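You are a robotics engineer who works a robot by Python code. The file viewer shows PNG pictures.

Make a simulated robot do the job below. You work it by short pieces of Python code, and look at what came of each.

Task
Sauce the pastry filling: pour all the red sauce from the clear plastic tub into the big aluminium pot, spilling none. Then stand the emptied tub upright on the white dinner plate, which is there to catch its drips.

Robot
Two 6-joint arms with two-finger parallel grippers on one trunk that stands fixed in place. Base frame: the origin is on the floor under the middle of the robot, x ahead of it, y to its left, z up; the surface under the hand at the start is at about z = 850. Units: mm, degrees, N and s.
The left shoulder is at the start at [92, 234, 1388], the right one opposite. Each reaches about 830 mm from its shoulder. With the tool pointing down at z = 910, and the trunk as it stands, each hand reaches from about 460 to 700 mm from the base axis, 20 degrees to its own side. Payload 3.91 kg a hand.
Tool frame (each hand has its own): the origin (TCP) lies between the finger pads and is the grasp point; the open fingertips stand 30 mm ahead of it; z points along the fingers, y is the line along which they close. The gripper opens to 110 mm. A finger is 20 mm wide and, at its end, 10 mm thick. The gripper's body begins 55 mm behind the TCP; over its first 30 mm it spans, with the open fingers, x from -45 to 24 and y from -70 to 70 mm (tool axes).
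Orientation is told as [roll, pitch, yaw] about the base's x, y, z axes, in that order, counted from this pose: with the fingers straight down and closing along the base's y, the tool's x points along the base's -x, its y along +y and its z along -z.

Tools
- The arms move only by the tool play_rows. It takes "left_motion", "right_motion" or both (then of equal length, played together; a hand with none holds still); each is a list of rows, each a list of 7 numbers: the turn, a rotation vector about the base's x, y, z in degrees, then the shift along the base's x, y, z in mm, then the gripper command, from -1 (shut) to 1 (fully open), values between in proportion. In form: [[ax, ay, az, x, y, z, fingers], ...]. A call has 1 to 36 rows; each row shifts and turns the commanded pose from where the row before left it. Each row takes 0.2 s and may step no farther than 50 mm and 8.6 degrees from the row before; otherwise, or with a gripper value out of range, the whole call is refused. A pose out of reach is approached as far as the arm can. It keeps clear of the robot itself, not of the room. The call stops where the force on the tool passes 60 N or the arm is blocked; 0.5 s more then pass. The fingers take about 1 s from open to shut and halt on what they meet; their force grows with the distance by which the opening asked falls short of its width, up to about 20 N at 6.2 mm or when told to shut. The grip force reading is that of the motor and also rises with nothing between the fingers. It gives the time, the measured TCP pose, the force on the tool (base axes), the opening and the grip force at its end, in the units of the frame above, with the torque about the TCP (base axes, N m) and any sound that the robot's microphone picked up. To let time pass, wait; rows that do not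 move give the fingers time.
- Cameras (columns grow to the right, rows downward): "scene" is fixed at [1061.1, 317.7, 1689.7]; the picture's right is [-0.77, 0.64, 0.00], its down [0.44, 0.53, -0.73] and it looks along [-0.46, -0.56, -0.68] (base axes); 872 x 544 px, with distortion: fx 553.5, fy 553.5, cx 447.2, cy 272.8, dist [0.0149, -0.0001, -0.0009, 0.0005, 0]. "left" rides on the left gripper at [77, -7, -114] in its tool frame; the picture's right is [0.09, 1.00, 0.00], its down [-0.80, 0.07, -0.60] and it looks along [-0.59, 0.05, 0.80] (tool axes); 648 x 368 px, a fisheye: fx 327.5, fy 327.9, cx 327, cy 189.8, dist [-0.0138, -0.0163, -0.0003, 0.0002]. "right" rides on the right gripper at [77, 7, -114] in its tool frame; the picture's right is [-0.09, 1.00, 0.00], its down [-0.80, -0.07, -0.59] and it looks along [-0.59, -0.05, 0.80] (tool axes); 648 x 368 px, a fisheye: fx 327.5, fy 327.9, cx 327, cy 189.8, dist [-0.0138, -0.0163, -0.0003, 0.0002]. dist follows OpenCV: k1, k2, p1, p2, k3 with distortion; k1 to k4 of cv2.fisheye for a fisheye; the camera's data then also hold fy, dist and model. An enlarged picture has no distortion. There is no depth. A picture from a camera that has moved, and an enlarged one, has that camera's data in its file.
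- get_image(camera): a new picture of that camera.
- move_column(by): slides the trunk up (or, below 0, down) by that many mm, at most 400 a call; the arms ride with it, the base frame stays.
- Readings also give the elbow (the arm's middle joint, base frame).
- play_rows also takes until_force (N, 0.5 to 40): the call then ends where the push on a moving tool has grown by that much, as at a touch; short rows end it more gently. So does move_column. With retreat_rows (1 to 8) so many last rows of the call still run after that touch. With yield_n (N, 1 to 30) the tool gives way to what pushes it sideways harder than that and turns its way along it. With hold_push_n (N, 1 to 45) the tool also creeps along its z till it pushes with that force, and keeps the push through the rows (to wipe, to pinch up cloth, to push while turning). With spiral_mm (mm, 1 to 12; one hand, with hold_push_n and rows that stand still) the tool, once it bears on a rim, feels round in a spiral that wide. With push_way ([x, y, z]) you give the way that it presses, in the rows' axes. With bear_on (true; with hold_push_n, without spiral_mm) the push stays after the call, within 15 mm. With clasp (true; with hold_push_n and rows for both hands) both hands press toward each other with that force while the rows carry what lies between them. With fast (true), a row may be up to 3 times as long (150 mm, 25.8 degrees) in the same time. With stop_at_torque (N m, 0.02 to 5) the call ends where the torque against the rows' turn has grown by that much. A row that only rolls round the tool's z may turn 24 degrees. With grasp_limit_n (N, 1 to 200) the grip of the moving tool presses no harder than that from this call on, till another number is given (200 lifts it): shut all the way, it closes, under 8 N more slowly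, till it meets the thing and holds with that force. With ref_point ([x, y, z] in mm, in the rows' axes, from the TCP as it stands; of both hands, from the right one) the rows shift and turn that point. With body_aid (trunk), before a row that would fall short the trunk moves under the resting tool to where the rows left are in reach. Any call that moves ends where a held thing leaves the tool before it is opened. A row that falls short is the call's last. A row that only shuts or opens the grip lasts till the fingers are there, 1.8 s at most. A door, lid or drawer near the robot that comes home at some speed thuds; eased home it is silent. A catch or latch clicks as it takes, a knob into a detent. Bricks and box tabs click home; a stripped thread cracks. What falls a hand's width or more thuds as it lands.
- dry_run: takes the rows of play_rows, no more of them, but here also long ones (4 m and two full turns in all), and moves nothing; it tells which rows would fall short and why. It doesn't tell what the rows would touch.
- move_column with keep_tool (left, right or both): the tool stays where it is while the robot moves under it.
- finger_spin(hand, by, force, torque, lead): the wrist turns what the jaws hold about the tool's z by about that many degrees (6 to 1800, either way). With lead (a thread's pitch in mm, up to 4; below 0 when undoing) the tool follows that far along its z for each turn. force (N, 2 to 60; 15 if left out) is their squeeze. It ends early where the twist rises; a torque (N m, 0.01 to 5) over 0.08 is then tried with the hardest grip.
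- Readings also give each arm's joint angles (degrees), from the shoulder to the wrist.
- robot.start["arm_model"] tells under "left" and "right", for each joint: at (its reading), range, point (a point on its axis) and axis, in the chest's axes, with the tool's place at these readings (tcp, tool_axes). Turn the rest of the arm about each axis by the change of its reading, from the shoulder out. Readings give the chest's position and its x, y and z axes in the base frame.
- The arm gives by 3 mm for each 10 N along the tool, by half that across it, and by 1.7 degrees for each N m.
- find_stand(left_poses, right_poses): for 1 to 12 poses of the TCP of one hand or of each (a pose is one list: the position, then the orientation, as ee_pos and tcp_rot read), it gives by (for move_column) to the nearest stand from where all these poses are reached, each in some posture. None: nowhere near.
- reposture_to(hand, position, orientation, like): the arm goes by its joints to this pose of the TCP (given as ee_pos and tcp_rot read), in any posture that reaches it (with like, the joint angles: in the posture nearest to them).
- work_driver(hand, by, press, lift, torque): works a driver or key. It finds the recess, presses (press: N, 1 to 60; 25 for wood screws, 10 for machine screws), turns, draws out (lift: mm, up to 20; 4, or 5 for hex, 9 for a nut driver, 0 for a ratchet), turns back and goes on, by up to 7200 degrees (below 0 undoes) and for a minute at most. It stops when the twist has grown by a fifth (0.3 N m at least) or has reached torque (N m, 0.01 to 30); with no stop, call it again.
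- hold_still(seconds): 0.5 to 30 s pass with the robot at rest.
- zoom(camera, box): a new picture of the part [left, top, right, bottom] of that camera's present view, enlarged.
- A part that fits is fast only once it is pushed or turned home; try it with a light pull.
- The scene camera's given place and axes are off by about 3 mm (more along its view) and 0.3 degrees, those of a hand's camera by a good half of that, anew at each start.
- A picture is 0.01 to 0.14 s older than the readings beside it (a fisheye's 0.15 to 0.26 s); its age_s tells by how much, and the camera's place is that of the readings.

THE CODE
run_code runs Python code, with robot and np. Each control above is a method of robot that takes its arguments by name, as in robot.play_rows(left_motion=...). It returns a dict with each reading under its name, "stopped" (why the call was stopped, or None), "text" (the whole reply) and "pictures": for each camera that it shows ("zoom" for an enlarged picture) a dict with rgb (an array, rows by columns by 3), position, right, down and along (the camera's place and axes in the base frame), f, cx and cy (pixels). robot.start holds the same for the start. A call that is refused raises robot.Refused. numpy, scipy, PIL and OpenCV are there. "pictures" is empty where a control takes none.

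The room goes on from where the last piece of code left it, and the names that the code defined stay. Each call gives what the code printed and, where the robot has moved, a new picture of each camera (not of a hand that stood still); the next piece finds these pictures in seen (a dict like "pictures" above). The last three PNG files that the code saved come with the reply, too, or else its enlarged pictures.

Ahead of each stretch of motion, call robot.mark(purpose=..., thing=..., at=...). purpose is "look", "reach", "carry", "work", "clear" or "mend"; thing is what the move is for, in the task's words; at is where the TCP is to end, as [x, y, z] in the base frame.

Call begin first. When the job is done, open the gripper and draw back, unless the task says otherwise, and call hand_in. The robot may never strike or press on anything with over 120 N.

Request:
begin()

```text
The code runs in /workdir/runs/start0.
time: 0.0
left_ee_pos: [641.7, 234.2, 1028.9]
left_tcp_rot: [0.0, 0.1, 0.0]
left_wrist_force: [0.0, -0.6, -0.3]
left_wrist_torque: [0.01, -0.03, -0.02]
left_gripper_width: 110.1
left_grip_force: 0.1
left_joint angles: [45.2, 9.8, 0.0, 62.3, 11.6, -106.3, 6.6]
left_elbow: [351.9, 263.1, 1155.7]
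right_ee_pos: [390.9, -468.8, 1270.1]
right_tcp_rot: [0.0, -0.1, 0.0]
right_wrist_force: [-0.9, 0.1, -0.5]
right_wrist_torque: [-0.02, 0.01, 0.01]
right_gripper_width: 110.1
right_grip_force: 0.0
right_joint angles: [-13.0, 124.0, 0.0, 111.9, 118.0, -65.8, 16.4]
right_elbow: [122.7, -526.9, 1570.5]
trunk travel left (down, up): [-878.0, 62.0]
chest position: [5.9, -1.2, 1383.2]
chest axes: [[1.0, 0.0, -0.004], [0.0, 1.0, 0.0014], [0.004, -0.0014, 1.0]]
at 0 s; pictures: scene, right, left
```

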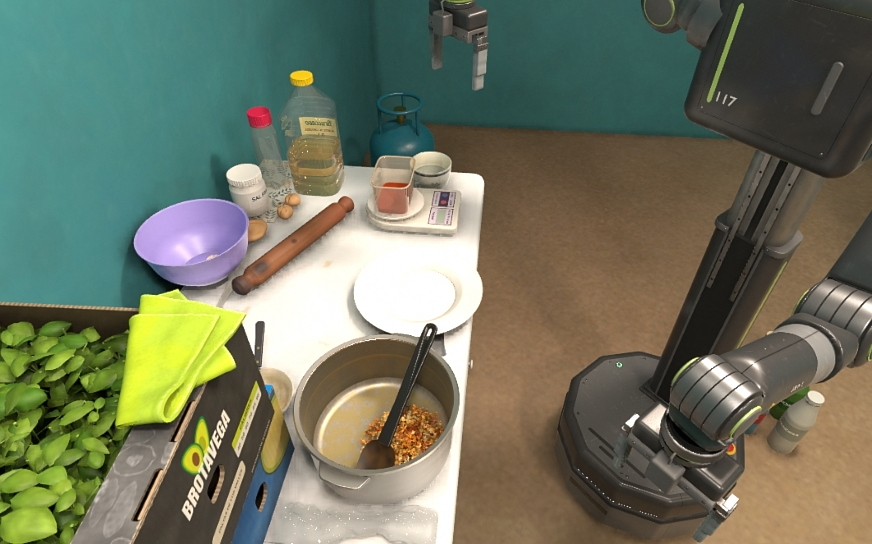

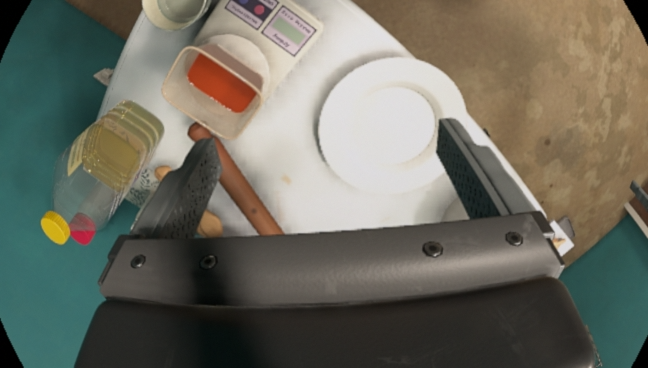

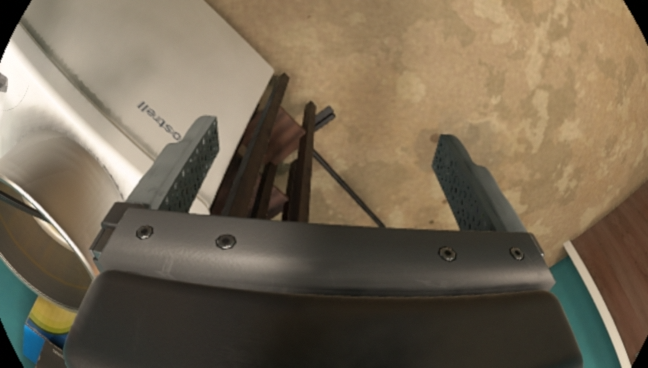

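```python
import json
print(robot.start.keys())
print(robot.start['arm_model'])
for k,p in robot.start['pictures'].items():
    print(k,{a:b for a,b in p.items() if a!='rgb'})
from PIL import Image
z1=robot.zoom(camera='scene',box=[340,130,490,250])
z2=robot.zoom(camera='scene',box=[270,240,500,520])
z3=robot.zoom(camera='right',box=[130,0,340,160])
for z in (z1,z2,z3):
    print({a:(b if a!='rgb' else b.shape) for a,b in z['pictures']['zoom'].items()})
```

```text
dict_keys(['stopped', 'text', 'time', 'left_ee_pos', 'left_tcp_rot', 'left_wrist_force', 'left_wrist_torque', 'left_gripper_width', 'left_grip_force', 'left_joint angles', 'left_elbow', 'right_ee_pos', 'right_tcp_rot', 'right_wrist_force', 'right_wrist_torque', 'right_gripper_width', 'right_grip_force', 'right_joint angles', 'right_elbow', 'trunk travel left (down, up)', 'chest position', 'chest axes', 'pictures', 'arm_model'])
{'left': {'at': [45.25, 9.79, 0.0, 62.26, 11.61, -106.28, 6.64], 'range': [[-66.0, 170.0], [-23.0, 147.0], [0.0, 0.0], [2.0, 144.0], [-164.0, 164.0], [-115.0, 115.0], [-172.0, 172.0]], 'point': [[74.5, 166.9, 0.3], [86.8, 235.7, 5.2], [161.4, 245.7, -68.0], [349.5, 265.8, -224.9], [443.9, 258.9, -217.0], [631.5, 237.2, -160.4], [631.9, 237.1, -215.4]], 'axis': [[0.001, -0.9693, -0.246], [0.7013, -0.1747, 0.6911], [0.0, 0.0, 0.0], [-0.0554, -0.9799, -0.1915], [-0.9515, 0.11, -0.2873], [-0.1151, -0.9933, 0.0012], [-0.007, 0.002, 1.0]], 'slides': [False, False, False, False, False, False, False], 'tcp': [632.9, 236.8, -350.4], 'tool_axes': [[-1.0, -0.0005, -0.007], [-0.0004, 1.0, -0.002], [0.007, -0.002, -1.0]]}, 'right': {'at': [-12.99, 124.0, 0.0, 111.87, 117.98, -65.78, 16.42], 'range': [[-66.0, 170.0], [-23.0, 147.0], [0.0, 0.0], [2.0, 144.0], [-164.0, 164.0], [-115.0, 115.0], [-172.0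, 172.0]], 'point': [[74.5, -163.1, 0.7], [70.6, -233.0, 1.2], [78.3, -320.2, 59.2], [115.8, -524.7, 190.2], [205.9, -516.7, 161.4], [379.0, -465.9, 81.7], [379.4, -466.0, 26.7]], 'axis': [[-0.001, -0.9686, 0.2487], [-0.9753, 0.0559, 0.2139], [0.0, 0.0, 0.0], [0.2085, 0.5543, 0.8058], [0.8777, 0.2574, -0.4042], [0.2832, -0.959, 0.0042], [0.0075, -0.0022, -1.0]], 'slides': [False, False, False, False, False, False, False], 'tcp': [380.4, -466.3, -108.3], 'tool_axes': [[-1.0, -0.0006, -0.0075], [-0.0006, 1.0, -0.0022], [0.0075, -0.0022, -1.0]]}}
scene {'position': array([1061.1,  317.7, 1689.7]), 'right': array([-0.7713,  0.6364,  0.    ]), 'down': array([ 0.4359,  0.5283, -0.7286]), 'along': array([-0.4637, -0.562 , -0.6849]), 'f': 553.5, 'cx': 447.2, 'cy': 272.8, 'fy': 553.5, 'dist': array([ 0.0149, -0.0001, -0.0009,  0.0005,  0.    ]), 'model': 'radial', 'age_s': 0.053}
right {'position': array([ 313.5, -462.5, 1385.3]), 'right': array([0.0868, 0.9963, 0.0013]), 'down': array([ 0.8014, -0.0706,  0.594 ]), 'along': array([ 0.5918, -0.0505, -0.8045]), 'f': 327.5, 'cx': 327.0, 'cy': 189.8, 'fy': 327.9, 'dist': array([-0.0138, -0.0163, -0.0003,  0.0002]), 'model': 'fisheye', 'age_s': 0.213}
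left {'position': array([ 565.1,  227.7, 1142.8]), 'right': array([-8.830e-02,  9.961e-01, -2.000e-04]), 'down': array([0.802 , 0.0713, 0.5931]), 'along': array([ 0.5908,  0.0522, -0.8051]), 'f': 327.5, 'cx': 327.0, 'cy': 189.8, 'fy': 327.9, 'dist': array([-0.0138, -0.0163, -0.0003,  0.0002]), 'model': 'fisheye', 'age_s': 0.251}
{'position': array([1061.1,  317.7, 1689.7]), 'right': array([-0.7713,  0.6364,  0.    ]), 'down': array([ 0.4359,  0.5283, -0.7286]), 'along': array([-0.4637, -0.562 , -0.6849]), 'f': 2518.4, 'cx': 582.3, 'cy': 648.5, 'age_s': 0.053, 'rgb': (545, 872, 3)}
{'position': array([1061.1,  317.7, 1689.7]), 'right': array([-0.7713,  0.6364,  0.    ]), 'down': array([ 0.4359,  0.5283, -0.7286]), 'along': array([-0.4637, -0.562 , -0.6849]), 'f': 1079.2, 'cx': 557.0, 'cy': 63.8, 'age_s': 0.053, 'rgb': (545, 872, 3)}
{'position': array([ 313.5, -462.5, 1385.3]), 'right': array([0.0868, 0.9963, 0.0013]), 'down': array([ 0.8014, -0.0706,  0.594 ]), 'along': array([ 0.5918, -0.0505, -0.8045]), 'f': 748.0, 'cx': 614.1, 'cy': 653.5, 'age_s': 0.213, 'rgb': (648, 648, 3)}
at 0 s; pictures: 002_zoom.png, 003_zoom.png, 004_zoom.png
```

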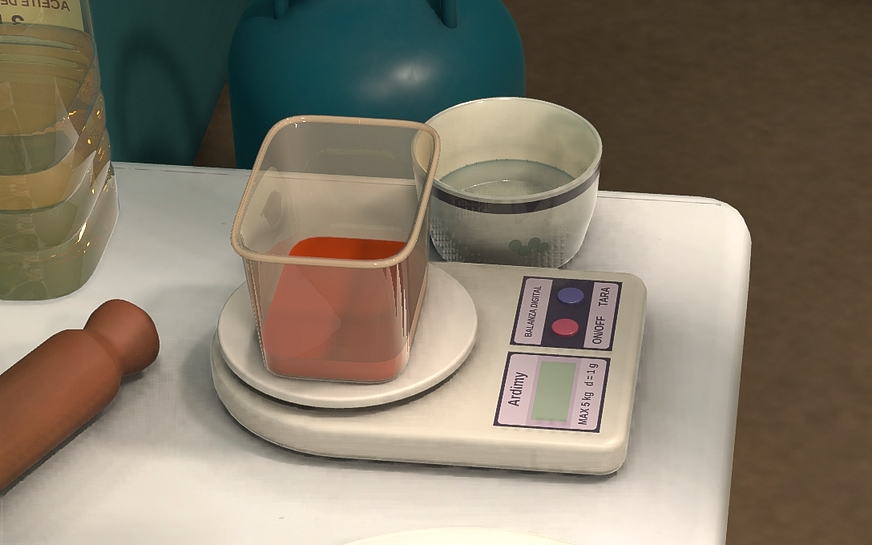

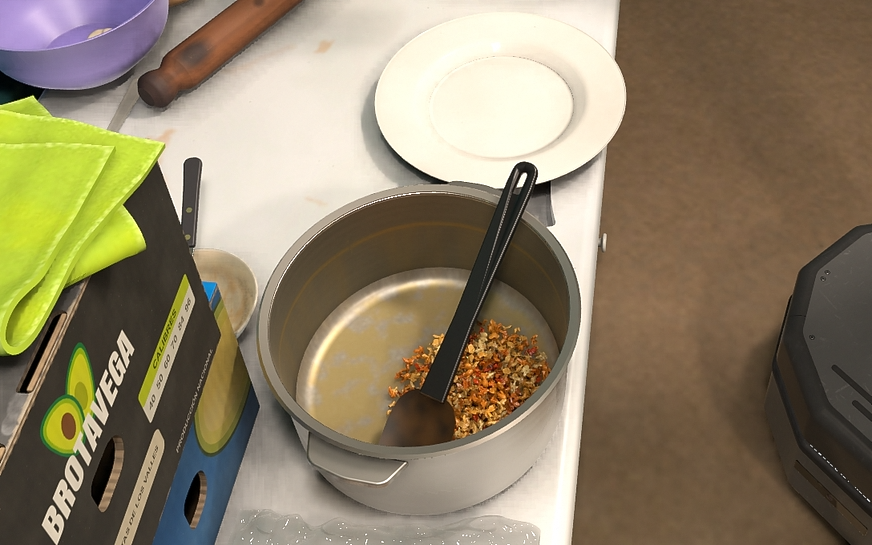

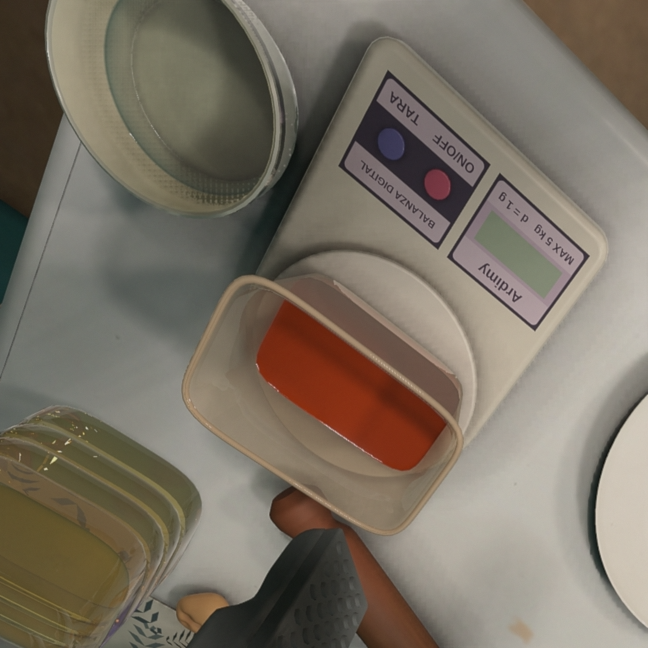

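```python
import cv2
from scipy.spatial.transform import Rotation as Rot
from scipy.optimize import least_squares
def ray(p,u,v):
    fy=p.get('fy',p['f'])
    K=np.array([[p['f'],0,p['cx']],[0,fy,p['cy']],[0,0,1.]])
    pt=np.array([[[u,v]]],float)
    if p.get('model')=='fisheye':
        x,y=cv2.fisheye.undistortPoints(pt,K,np.array(p['dist'],float))[0,0]
    elif p.get('model')=='radial':
        x,y=cv2.undistortPoints(pt,K,np.array(p['dist'],float))[0,0]
    else:
        x,y=(u-p['cx'])/p['f'],(v-p['cy'])/fy
    d=x*np.array(p['right'])+y*np.array(p['down'])+np.array(p['along'])
    return np.array(p['position'],float),d/np.linalg.norm(d)
def proj(p,X):
    X=np.atleast_2d(X).astype(float)-p['position']
    c=np.stack([X@p['right'],X@p['down'],X@p['along']],1)
    fy=p.get('fy',p['f'])
    K=np.array([[p['f'],0,p['cx']],[0,fy,p['cy']],[0,0,1.]])
    if p.get('model')=='fisheye':
        return cv2.fisheye.projectPoints(c[None],np.zeros(3),np.zeros(3),K,np.array(p['dist'],float))[0][0]
    if p.get('model')=='radial':
        return cv2.projectPoints(c,np.zeros(3),np.zeros(3),K,np.array(p['dist'],float))[0][:,0]
    return np.stack([p['f']*c[:,0]/c[:,2]+p['cx'],fy*c[:,1]/c[:,2]+p['cy']],1)
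def onz(p,u,v,z):
    o,d=ray(p,u,v); return o+d*(z-o[2])/d[2]
def tri(*obs):
    A=np.zeros((3,3));b=np.zeros(3);rs=[]
    for p,u,v in obs:
        o,d=ray(p,u,v);M=np.eye(3)-np.outer(d,d);A+=M;b+=M@o;rs.append((o,M))
    X=np.linalg.solve(A,b)
    return X.round(1),[round(float(np.linalg.norm(M@(X-o))),1) for o,M in rs]
Z1=z1['pictures']['zoom'];Z2=z2['pictures']['zoom'];Z3=z3['pictures']['zoom']
print('blue',tri((Z1,570,295),(Z3,390,144)))
print('red',tri((Z1,565,326),(Z3,437,184)))
print('corner',tri((Z1,493,426),(Z3,534,331)))
print('corner',tri((Z1,600,433),(Z3,590,256)))
print('corner',tri((Z1,622,282),(Z3,387,70)))
z4=robot.zoom(camera='scene',box=[360,145,440,225]);Z4=z4['pictures']['zoom']
z5=robot.zoom(camera='right',box=[155,25,280,150]);Z5=z5['pictures']['zoom']
z6=robot.zoom(camera='right',box=[300,30,500,230]);Z6=z6['pictures']['zoom']
```

```text
blue (array([ 321.3, -591.8,  861.9]), [1.2, 1.2])
red (array([ 343.1, -569.1,  863.1]), [1.0, 1.0])
corner (array([ 429.3, -524. ,  863.4]), [1.2, 1.2])
corner (array([ 389.1, -483.1,  863.1]), [0.6, 0.6])
corner (array([ 288. , -585.3,  859.3]), [1.0, 1.0])
at 0 s; pictures: 005_zoom.png, 006_zoom.png, 007_zoom.png
```

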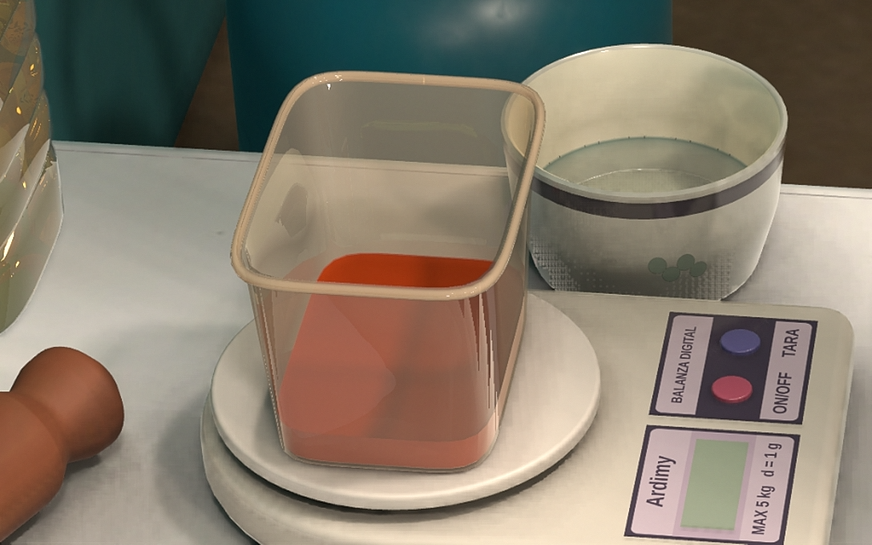

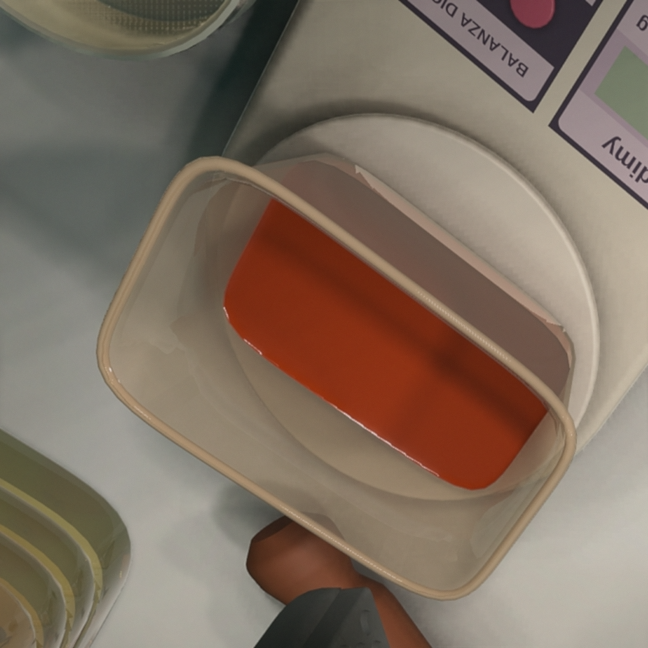

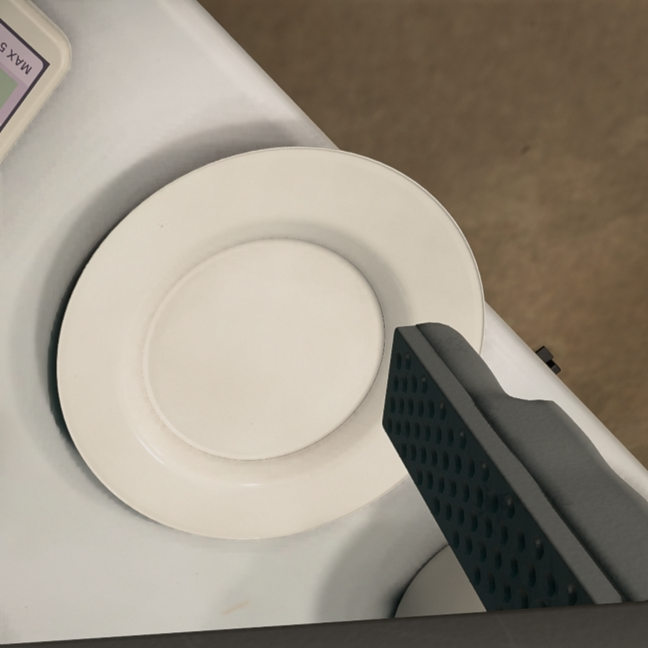

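```python
def sd_rr(P,cx,cy,th,a,b,r):
    d=P[:,:2]-[cx,cy]; c,s=np.cos(th),np.sin(th)
    q=np.abs(np.stack([d@[c,s],d@[-s,c]],1))-[a-r,b-r]
    return np.linalg.norm(np.maximum(q,0),axis=1)+np.minimum(q.max(1),0)-r
# rim bead centre line
r4=[(380,77),(450,81),(500,85),(530,93),(541,112),(531,160),(517,215),(505,258),(490,282),(455,293),(400,292),(330,288),(275,283),(245,273),(237,252),(252,200),(272,145),(290,100),(307,82),(335,76)]
r5=[(215,163),(250,176),(300,207),(400,278),(500,352),(548,393),(569,428),(563,463),(530,510),(490,565),(460,591),(430,591),(380,566),(300,518),(200,456),(135,406),(108,375),(104,345),(125,293),(155,228),(180,180)]
def res(x):
    P=np.array([onz(Z4,u,v,x[6]) for u,v in r4]+[onz(Z5,u,v,x[6]) for u,v in r5])
    return sd_rr(P,*x[:6])
f=least_squares(res,[440,-620,0.7,65,45,15,980]);print(f.x.round(2),np.degrees(f.x[2]),np.abs(f.fun).max(),f.fun.round(1))
tub=f.x
def circ(obs,x0):
    def res(x):
        P=np.array([onz(p,u,v,x[2]) for p,pts in obs for u,v in pts])
        return np.linalg.norm(P[:,:2]-x[:2],axis=1)-x[3]
    f=least_squares(res,x0);return f.x.round(1),np.abs(f.fun).max().round(1)
print('plate rim',circ([(Z2,[(375,100),(400,52),(450,20),(500,12),(560,22),(610,55),(626,100),(610,143),(570,173),(450,182),(400,155)]),(Z6,[(300,147),(380,163),(450,215),(482,290),(400,481),(330,523),(250,539),(160,520),(90,465),(57,370),(80,277),(140,205),(220,160)])],[540,-330,860,120]))
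print('plate well',circ([(Z2,[(430,107),(455,68),(505,56),(555,72),(574,105),(555,142),(500,158),(450,144)]),(Z6,[(275,238),(345,259),(384,325),(370,385),(320,440),(250,461),(180,438),(144,370),(160,305),(210,256)])],[540,-330,850,70]))
print('platter',circ([(Z4,[(211,385),(230,340),(240,445),(300,485),(400,503),(500,485),(570,440),(599,380),(580,330),(545,300)]),(Z5,[(290,138),(370,114),(450,127),(520,170),(575,245),(598,340),(588,410)])],[430,-610,875,70]))
pot_o=[(258,330),(270,278),(310,232),(360,200),(420,184),(480,190),(540,222),(570,262),(581,310),(570,360),(535,408),(480,442),(420,456),(360,452),(300,418),(268,378)]
for z in (940,960,980,1000,1020):
    P=np.array([onz(Z2,u,v,z) for u,v in pot_o])
    f=least_squares(lambda x:np.linalg.norm(P[:,:2]-x[:2],axis=1)-x[2],[700,-100,120]);print(z,f.x.round(1),np.abs(f.fun).max().round(1))
z7=robot.zoom(camera='left',box=[0,110,200,340]);Z7=z7['pictures']['zoom']
z8=robot.zoom(camera='scene',box=[280,315,480,515]);Z8=z8['pictures']['zoom']
z9=robot.zoom(camera='right',box=[420,160,620,300]);Z9=z9['pictures']['zoom']
```

```text
[ 4.4332e+02 -6.3714e+02  8.0000e-01  6.8010e+01  4.6810e+01  1.9270e+01
  9.6020e+02] 45.59921301290969 5.08636778396626 [-1.4 -1.9 -2.4  0.8  2.6  3.1  2.7  2.1  1.8  0.2 -0.3 -0.6 -1.9 -3.2
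 -4.  -3.3 -3.9 -5.1 -3.3 -2.1 -0.4 -3.1 -2.3 -1.6 -1.6 -2.9 -1.   0.9
  1.1  1.1  2.   2.2  2.9  4.   4.7  2.3  3.5  2.5  2.   2.2  1.6]
plate rim (array([ 579.5, -360.9,  866. ,  136.4]), np.float64(2.8))
plate well (array([ 579.3, -361.1,  848. ,   79.6]), np.float64(1.8))
platter (array([ 442.1, -635.2,  873.9,   70.8]), np.float64(2.3))
940 [ 823.5 -144.7  130.3] 2.0
960 [ 829.9 -132.3  126.8] 1.9
980 [ 836.2 -120.   123.3] 1.9
1000 [ 842.5 -107.7  119.9] 1.8
1020 [848.9 -95.3 116.4] 1.8
at 0 s; pictures: 008_zoom.png, 009_zoom.png, 010_zoom.png
```

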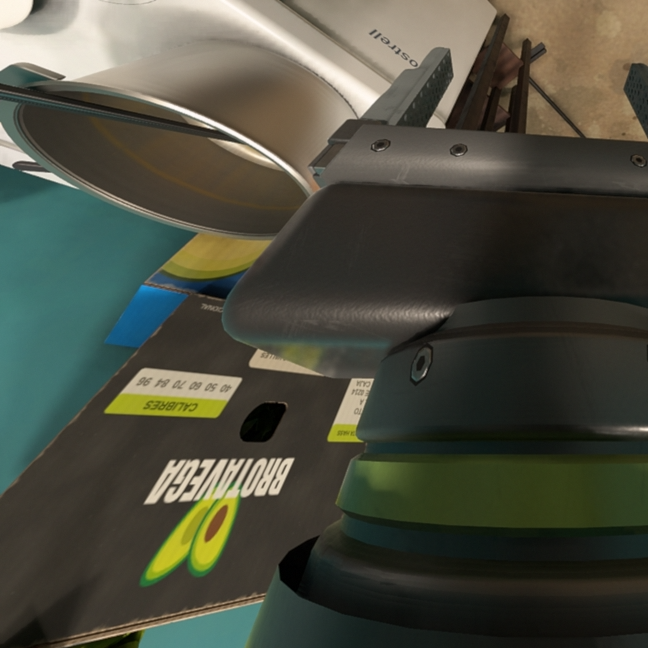

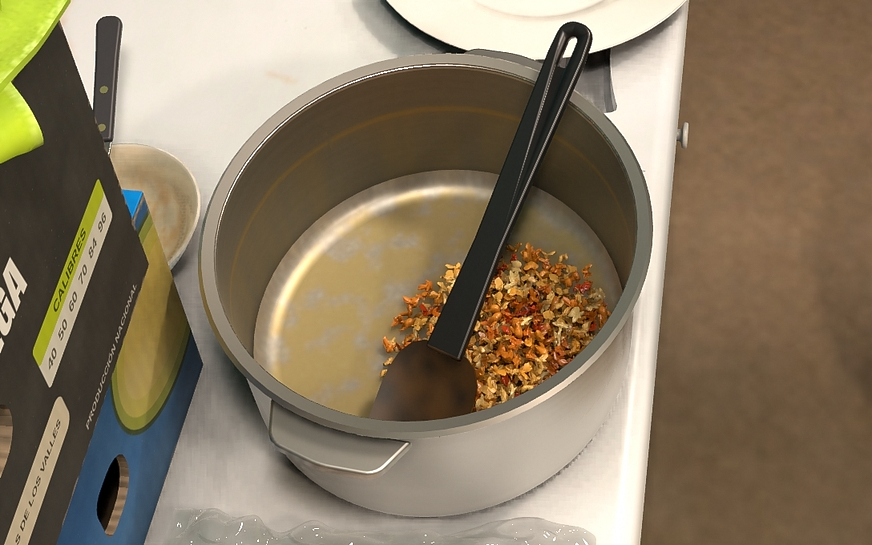

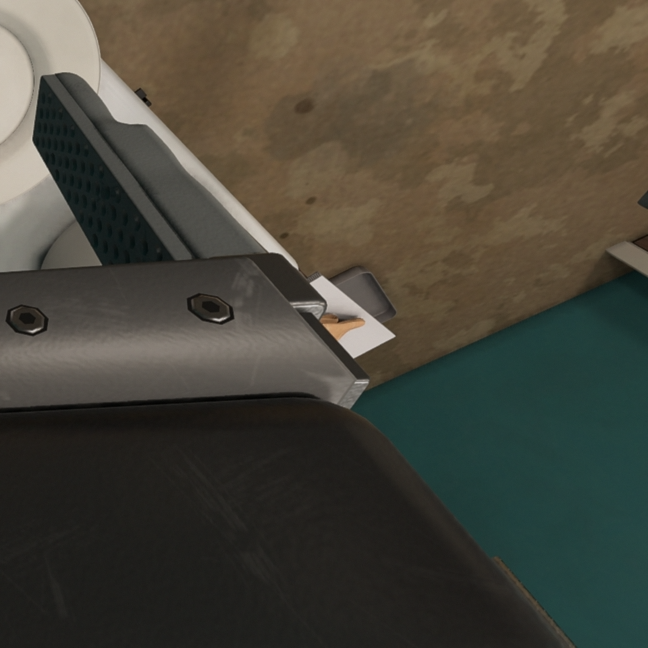

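```python
for z in (950,960,970,980,990,1000):
    out=[]
    for p,pts in ((Z4,r4),(Z5,r5)):
        P=np.array([onz(p,u,v,z) for u,v in pts])
        f=least_squares(lambda x:sd_rr(P,*x),[*P[:,:2].mean(0),0.8,65,45,15]);x=f.x.copy();x[2]=np.degrees(x[2])
        out.append((x.round(1).tolist(),np.abs(f.fun).max().round(1)))
    print(z,out)
pot8=[(199,262),(210,200),(250,135),(310,90),(380,62),(440,53),(520,65),(600,113),(640,170),(652,230),(640,295),(600,357),(550,400),(490,425),(420,436),(340,430),(270,398),(225,350),(205,305)]
pot7=[(2,125),(20,155),(60,182),(100,201),(150,220),(200,233),(250,239),(100,83),(150,93),(200,110),(250,137),(290,166),(310,187)]
print(circ([(Z8,pot8),(Z7,pot7)],[836,-120,980,123]))
```

```text
950 [([432.7, -647.8, 44.9, 67.6, 46.8, 19.2], np.float64(0.8)), ([448.1, -643.7, 45.9, 71.4, 48.7, 22.6], np.float64(1.3))]
960 [([441.2, -634.7, 44.9, 66.7, 46.1, 18.9], np.float64(0.8)), ([445.0, -639.6, 45.9, 69.7, 47.6, 22.1], np.float64(1.3))]
970 [([449.7, -621.7, 44.9, 65.7, 45.5, 18.6], np.float64(0.8)), ([441.9, -635.4, 45.9, 68.1, 46.4, 21.6], np.float64(1.3))]
980 [([458.2, -608.6, 44.9, 64.8, 44.9, 18.4], np.float64(0.8)), ([438.8, -631.3, 45.9, 66.5, 45.3, 21.0], np.float64(1.2))]
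990 [([466.7, -595.6, 44.9, 63.9, 44.3, 18.1], np.float64(0.8)), ([435.7, -627.1, 45.9, 64.8, 44.2, 20.5], np.float64(1.2))]
1000 [([475.2, -582.5, 44.9, 63.0, 43.6, 17.9], np.float64(0.8)), ([432.6, -622.9, 45.9, 63.2, 43.1, 20.0], np.float64(1.2))]
(array([ 830.1, -128.2,  971.5,  128.6]), np.float64(11.9))
at 0 s; pictures: none, as the robot has not moved
```

```python
def rr_pts(cx,cy,th,a,b,r,z,n=8):
    pts=[]
    for i,(sx,sy) in enumerate([(1,1),(-1,1),(-1,-1),(1,-1)]):
        for t in np.linspace(0,np.pi/2,n)+i*np.pi/2:
            pts.append([sx*(a-r)+r*np.cos(t),sy*(b-r)+r*np.sin(t)])
    pts=np.array(pts+pts[:1]);c,s=np.cos(th),np.sin(th)
    pts=np.concatenate([np.linspace(pts[i],pts[i+1],4,endpoint=False) for i in range(len(pts)-1)]+[pts[:1]])
    return np.c_[cx+pts@[c,-s],cy+pts@[s,c],np.full(len(pts),z)]
def c_pts(cx,cy,z,r):
    t=np.linspace(0,2*np.pi,90);return np.c_[cx+r*np.cos(t),cy+r*np.sin(t),np.full(90,z)]
def overlay(p,curves,pts=(),name='o.png',s=1):
    im=np.ascontiguousarray(p['rgb'].copy())
    if s!=1: im=cv2.resize(im,None,fx=s,fy=s,interpolation=cv2.INTER_CUBIC)
    for C in curves:
        q=proj(p,C)*s
        cv2.polylines(im,[(q*16).astype(np.int32)],False,(0,255,255),1,cv2.LINE_AA,4)
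    for u,v in pts: cv2.circle(im,(int(u*s),int(v*s)),2,(255,0,255),-1)
    Image.fromarray(im).save(name)
overlay(Z4,[rr_pts(*tub),c_pts(442.1,-635.2,873.9,70.8)],r4,'a.png',1.5)
overlay(Z5,[rr_pts(*tub),c_pts(442.1,-635.2,873.9,70.8)],r5,'b.png',1.5)
overlay(Z7,[c_pts(830.1,-128.2,971.5,128.6)],pot7,'c.png',1.5)
```

```text
at 0 s; pictures: a.png, b.png, c.png
```

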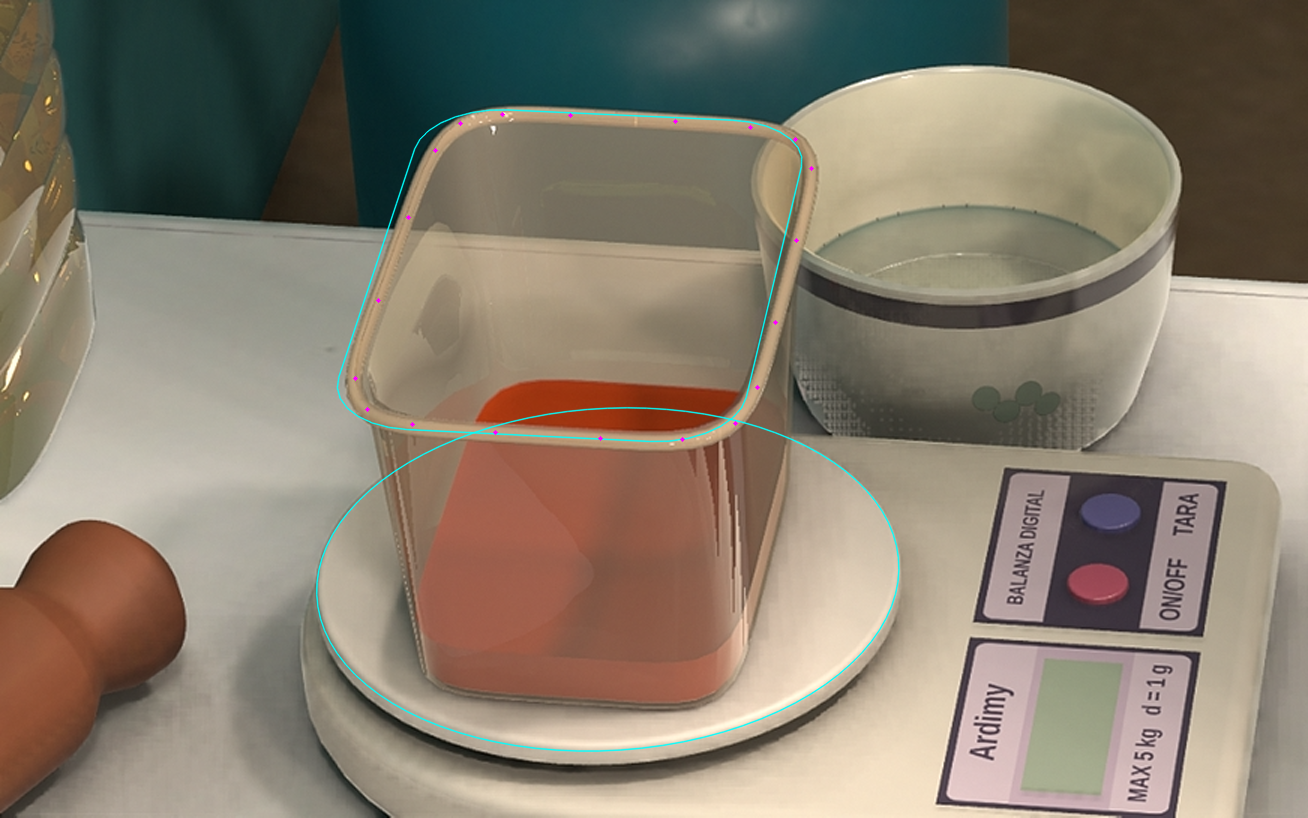

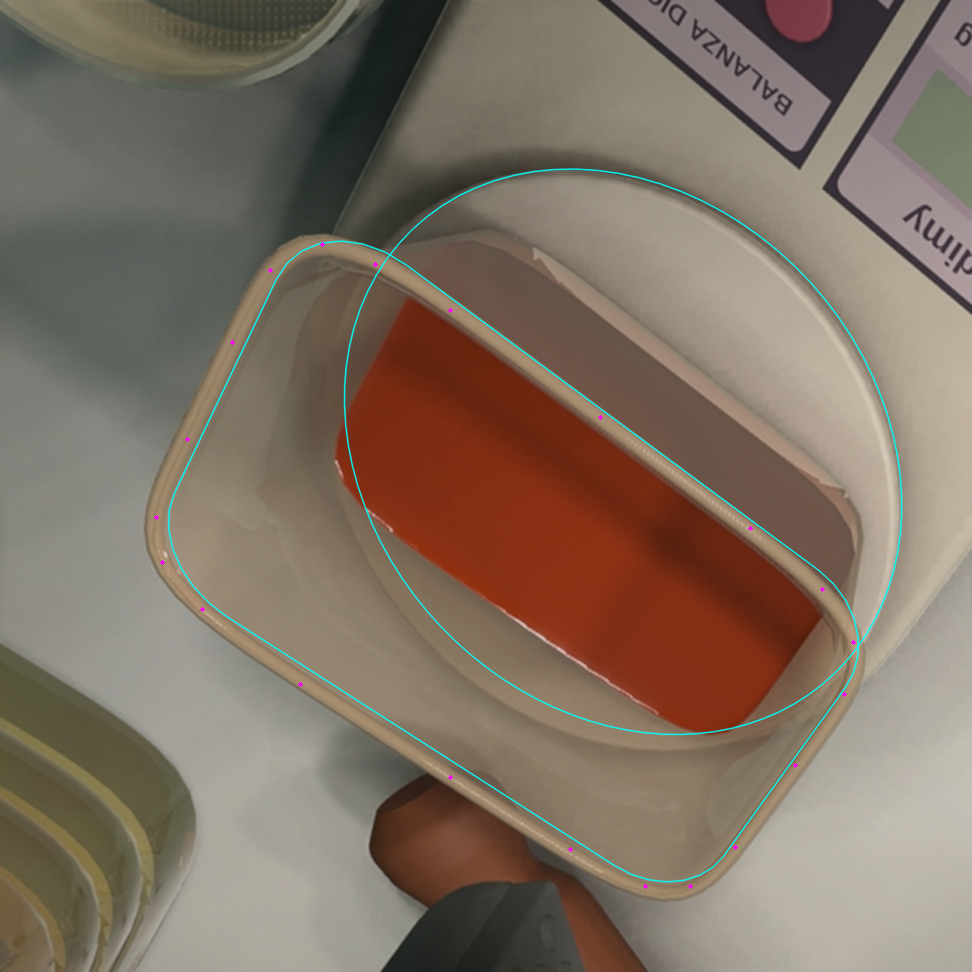

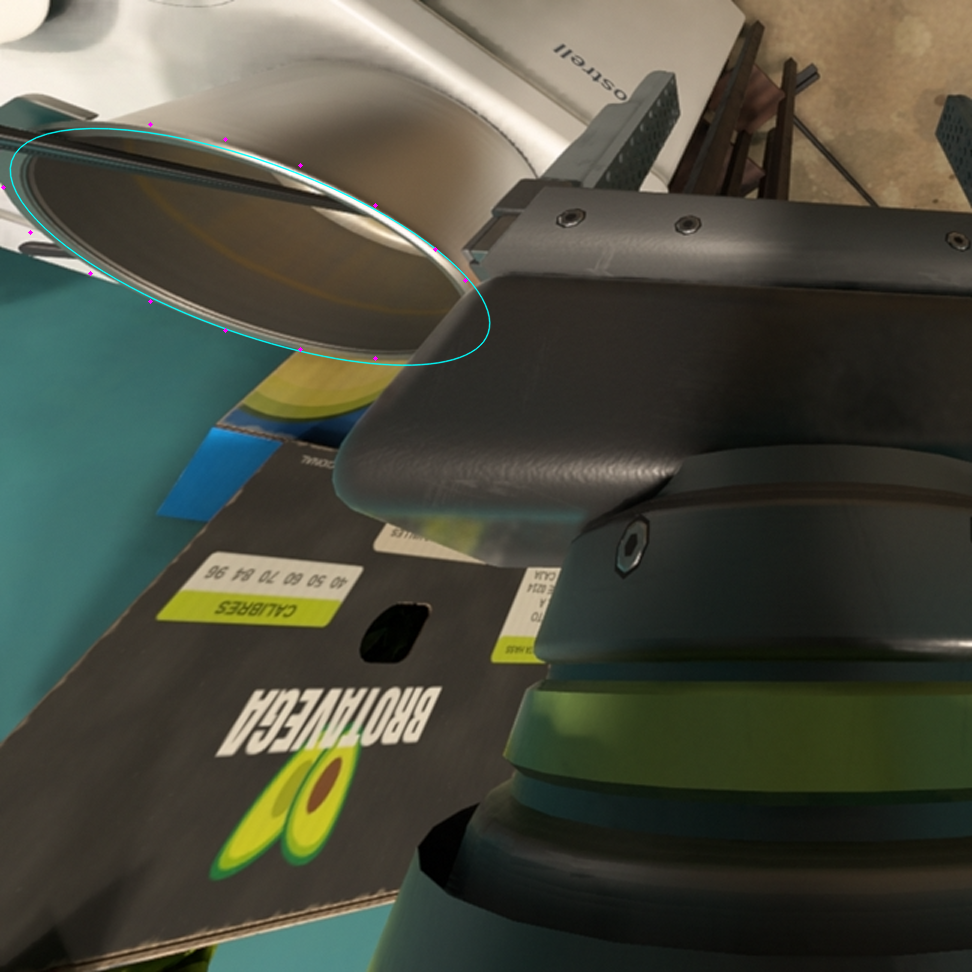

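```python
bowl4=[(503,125),(520,80),(570,55),(650,44),(720,55),(770,85),(787,125),(770,165),(720,190),(650,201),(580,193),(530,165)]
bowl3=[(47,30),(55,90),(80,145),(120,185),(170,210),(215,216),(260,195),(290,155),(298,105),(285,55),(255,10)]
print('bowl',circ([(Z4,bowl4),(Z3,bowl3)],[310,-705,905,55]))
S=robot.start['pictures']['scene'];RC=robot.start['pictures']['right'];LC=robot.start['pictures']['left']
print('oil cap',tri((S,301,75),(RC,53,228)))
print('red cap',tri((S,258,111),(RC,81,235)))
print('pin end',tri((Z4,72,400),(Z5,295,565)))
for uv in [(482,185),(474,330),(455,540)]: print('edge',onz(S,*uv,842).round())
for uv in [(200,0),(340,148),(490,305),(648,478)]: print('edgeR',onz(Z6,*uv,842).round())
print('spoon on rim',onz(Z8,556,85,975).round())
for z in (990,1000,1010,1020,1030): print('tip',z,onz(Z8,576,23,z).round())
for z in (860,870,880,890): print('neck',z,onz(Z8,445,350,z).round())
print('box pts',tri((Z8,99,180),(Z7,103,411)),tri((Z8,52,387),(Z7,218,420)))
print('box corner',tri((Z8,147,265),(Z7,187,293)))
za=robot.zoom(camera='left',box=[0,130,70,230]);ZA=za['pictures']['zoom']
zb=robot.zoom(camera='scene',box=[100,270,330,500]);ZB=zb['pictures']['zoom']
zc=robot.zoom(camera='scene',box=[400,0,520,100]);ZC=zc['pictures']['zoom']
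```

```text
bowl (array([ 288.2, -689. ,  897.9,   58.3]), np.float64(5.9))
oil cap (array([ 523.4, -871.4, 1141.8]), [3.1, 3.1])
red cap (array([ 619. , -942.5, 1053.5]), [2.2, 2.2])
pin end (array([ 539.6, -716.3,  868.9]), [4.9, 4.9])
edge [ 196. -584.  842.]
edge [ 553. -214.  842.]
edge [845.  73. 842.]
edgeR [ 369. -401.  842.]
edgeR [ 451. -320.  842.]
edgeR [ 557. -213.  842.]
edgeR [705. -70. 842.]
spoon on rim [ 719. -157.  975.]
tip 990 [ 687. -177.  990.]
tip 1000 [ 692. -170. 1000.]
tip 1010 [ 698. -163. 1010.]
tip 1020 [ 703. -156. 1020.]
tip 1030 [ 708. -149. 1030.]
neck 860 [ 841. -114.  860.]
neck 870 [ 844. -108.  870.]
neck 880 [ 847. -103.  880.]
neck 890 [849. -98. 890.]
box pts (array([ 980.6, -154.4, 1118.6]), [3.9, 3.9]) (array([1038.3,  -77.8, 1118.7]), [9.7, 9.7])
box corner (array([ 971.5, -168.3, 1025.6]), [5.4, 5.4])
at 0 s; pictures: 011_zoom.png, 012_zoom.png, 013_zoom.png
```

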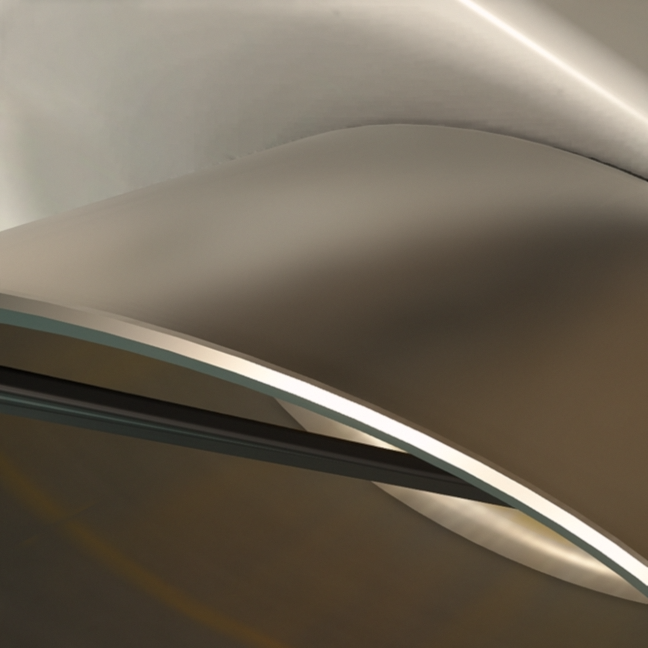

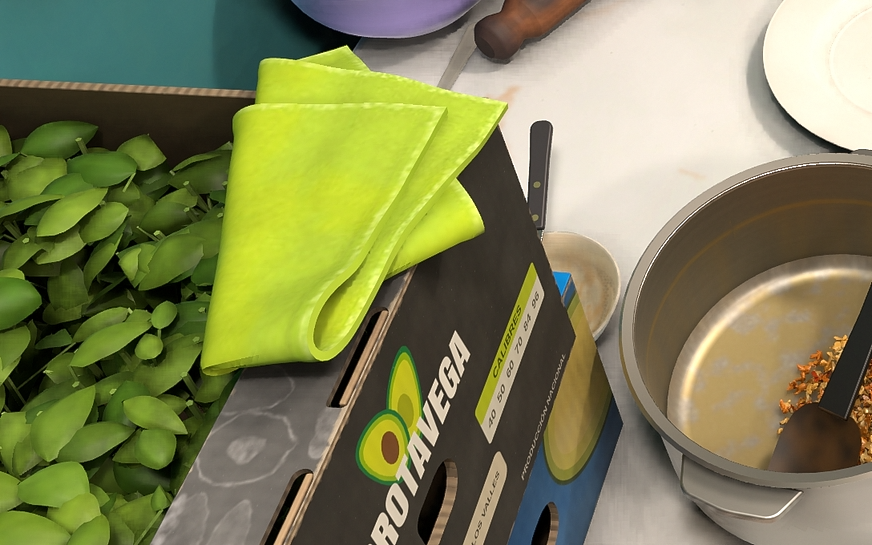

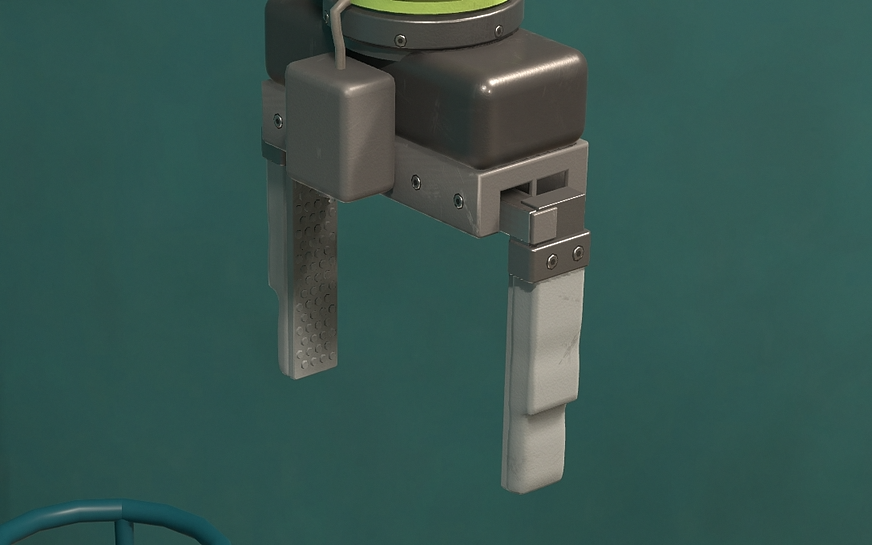

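```python
zd=robot.zoom(camera='scene',box=[590,330,800,544]);ZD=zd['pictures']['zoom']
ze=robot.zoom(camera='scene',box=[220,60,470,260]);ZE=ze['pictures']['zoom']
```

```text
at 0 s; pictures: 014_zoom.png, 015_zoom.png
```

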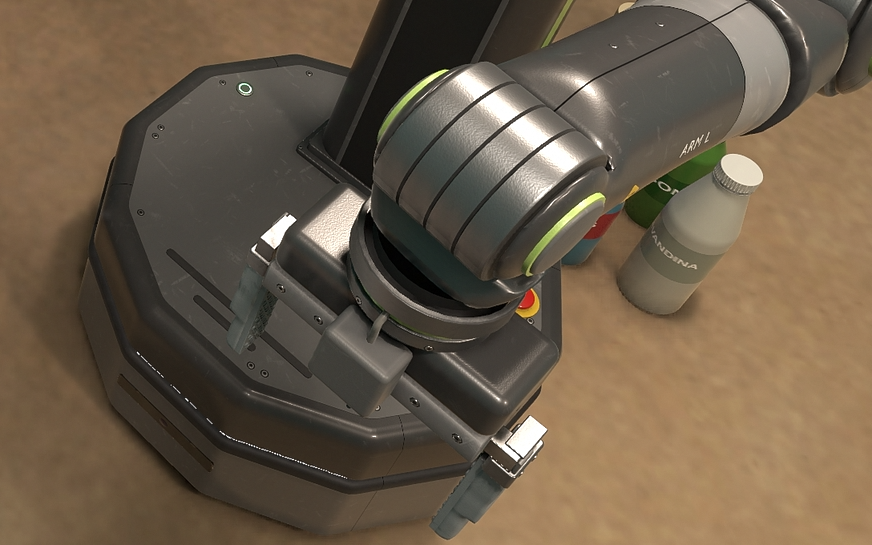

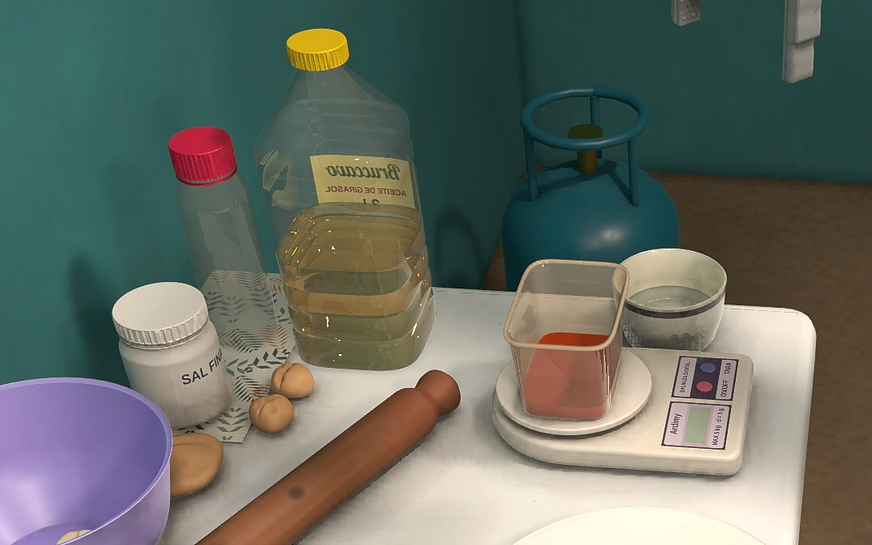

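```python
AM=robot.start['arm_model']['right']
at=np.array(AM['at']);PT=np.array(AM['point']);AX=np.array(AM['axis']);RG=np.array(AM['range'])
J=[0,1,3,4,5,6]
CH0=np.array(robot.start['chest position']);CA=np.array(robot.start['chest axes']).T
T0=np.array(AM['tcp']);R0m=Rot.from_matrix(np.array(AM['tool_axes']).T).as_matrix()
def rodr(a,t):
    a=a/np.linalg.norm(a);K=np.array([[0,-a[2],a[1]],[a[2],0,-a[0]],[-a[1],a[0],0]]);return np.eye(3)+np.sin(t)*K+(1-np.cos(t))*K@K
def fk(q,dz=0,full=False):
    R=np.eye(3);t=np.zeros(3);pts=[]
    for k,j in enumerate(J):
        pts.append(R@PT[j]+t)
        Rj=rodr(AX[j],np.radians(q[k]-at[j]))
        t=t+R@(PT[j]-Rj@PT[j]);R=R@Rj
    o=CH0+[0,0,dz]
    p=o+CA@(R@T0+t);Rt=CA@R@R0m
    if full: return p,Rt,np.array([o+CA@x for x in pts])
    return p,Rt
def ik(p,R,q0,dz=0):
    def res(q):
        a,b=fk(q,dz);return np.r_[a-p,200*Rot.from_matrix(b@R.T).as_rotvec()]
    f=least_squares(res,q0,method='lm');return f.x,np.linalg.norm(f.fun)
def margin(q): return np.minimum(q-RG[J,0],RG[J,1]-q)
RD=np.diag([-1.,1,-1])
def rpy2R(r): return Rot.from_euler('xyz',r,degrees=True).as_matrix()@RD
def R2rpy(R): return Rot.from_matrix(R@RD.T).as_euler('xyz',degrees=True)
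qs=at[J];print(fk(qs,0,True))
def Rz(a): return Rot.from_euler('z',a,degrees=True).as_matrix()
def Ry(a): return Rot.from_euler('y',a,degrees=True).as_matrix()
def graspR(head,alpha,camup):
    R=Rz(head)@Ry(-(90-alpha))@RD
    return R@Rz(180) if camup else R
rng=np.random.default_rng(0)
def allik(p,R,dz,n=25):
    out=[]
    for i in range(n):
        q,e=ik(p,R,rng.uniform(RG[J,0],RG[J,1]),dz)
        q=(q+180)%360-180
        if e<1 and margin(q).min()>-0 and not any(np.abs(q-o).max()<2 for o in out): out.append(q)
    return out
C=np.array([443,-636,0.]);
for head in (45.5,-134.5):
  for alpha in (25,45):
    for cu in (0,1):
      for dz in (-100,-200,-300):
        R=graspR(head,alpha,cu);e1=Rz(head)[:,0]
        p=C-20*e1+[0,0,928]
        print(head,alpha,cu,dz,[q.round().tolist() for q in allik(p,R,dz,14)])
```

```text
(array([ 385.8668 , -467.34838, 1272.72558]), array([[-1.00000169e+00, -6.00540675e-04,  3.50055172e-03],
       [-5.97732432e-04,  1.00000048e+00, -7.97725273e-04],
       [-3.50007434e-03, -7.99819016e-04, -1.00000253e+00]]), array([[  80.4028 , -164.30098, 1383.37366],
       [  76.5048 , -234.20168, 1383.7914 ],
       [ 122.4608 , -526.16628, 1572.20222],
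       [ 212.4456 , -518.12596, 1543.05302],
       [ 385.2268 , -467.21438, 1462.73174],
       [ 385.4068 , -467.23738, 1407.73   ]]))
45.5 25 0 -100 []
45.5 25 0 -200 [[4.0, 71.0, 43.0, 139.0, -84.0, -100.0], [4.0, 71.0, 43.0, -41.0, 84.0, 80.0]]
45.5 25 0 -300 [[-3.0, 83.0, 53.0, -28.0, 81.0, 87.0], [-3.0, 83.0, 53.0, 152.0, -81.0, -93.0]]
45.5 25 1 -100 []
45.5 25 1 -200 [[4.0, 71.0, 43.0, -41.0, 84.0, -100.0], [4.0, 71.0, 43.0, 139.0, -84.0, 80.0]]
45.5 25 1 -300 [[-3.0, 83.0, 53.0, -28.0, 81.0, -93.0], [-3.0, 83.0, 53.0, 152.0, -81.0, 87.0]]
45.5 45 0 -100 [[8.0, 64.0, 42.0, 112.0, -78.0, -97.0], [8.0, 64.0, 42.0, -68.0, 78.0, 83.0]]
45.5 45 0 -200 [[1.0, 76.0, 56.0, 123.0, -77.0, -86.0], [1.0, 76.0, 56.0, -57.0, 77.0, 94.0]]
45.5 45 0 -300 [[-4.0, 89.0, 61.0, -44.0, 77.0, 98.0]]
45.5 45 1 -100 [[8.0, 64.0, 42.0, 112.0, -78.0, 83.0], [8.0, 64.0, 42.0, -68.0, 78.0, -97.0]]
45.5 45 1 -200 [[1.0, 76.0, 56.0, 123.0, -77.0, 94.0], [1.0, 76.0, 56.0, -57.0, 77.0, -86.0]]
45.5 45 1 -300 [[-4.0, 89.0, 61.0, 136.0, -77.0, 98.0], [-4.0, 89.0, 61.0, -44.0, 77.0, -82.0]]
-134.5 25 0 -100 [[38.0, 33.0, 37.0, -30.0, -109.0, 111.0], [38.0, 33.0, 37.0, 150.0, 109.0, -69.0]]
-134.5 25 0 -200 []
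-134.5 25 0 -300 []
-134.5 25 1 -100 [[38.0, 33.0, 37.0, 150.0, 109.0, 111.0], [38.0, 33.0, 37.0, -30.0, -109.0, -69.0]]
-134.5 25 1 -200 []
-134.5 25 1 -300 []
-134.5 45 0 -100 [[32.0, 39.0, 53.0, -6.0, -112.0, 111.0]]
-134.5 45 0 -200 []
-134.5 45 0 -300 []
-134.5 45 1 -100 [[32.0, 39.0, 53.0, -6.0, -112.0, -69.0]]
-134.5 45 1 -200 []
-134.5 45 1 -300 []
at 0 s; pictures: none, as the robot has not moved
```

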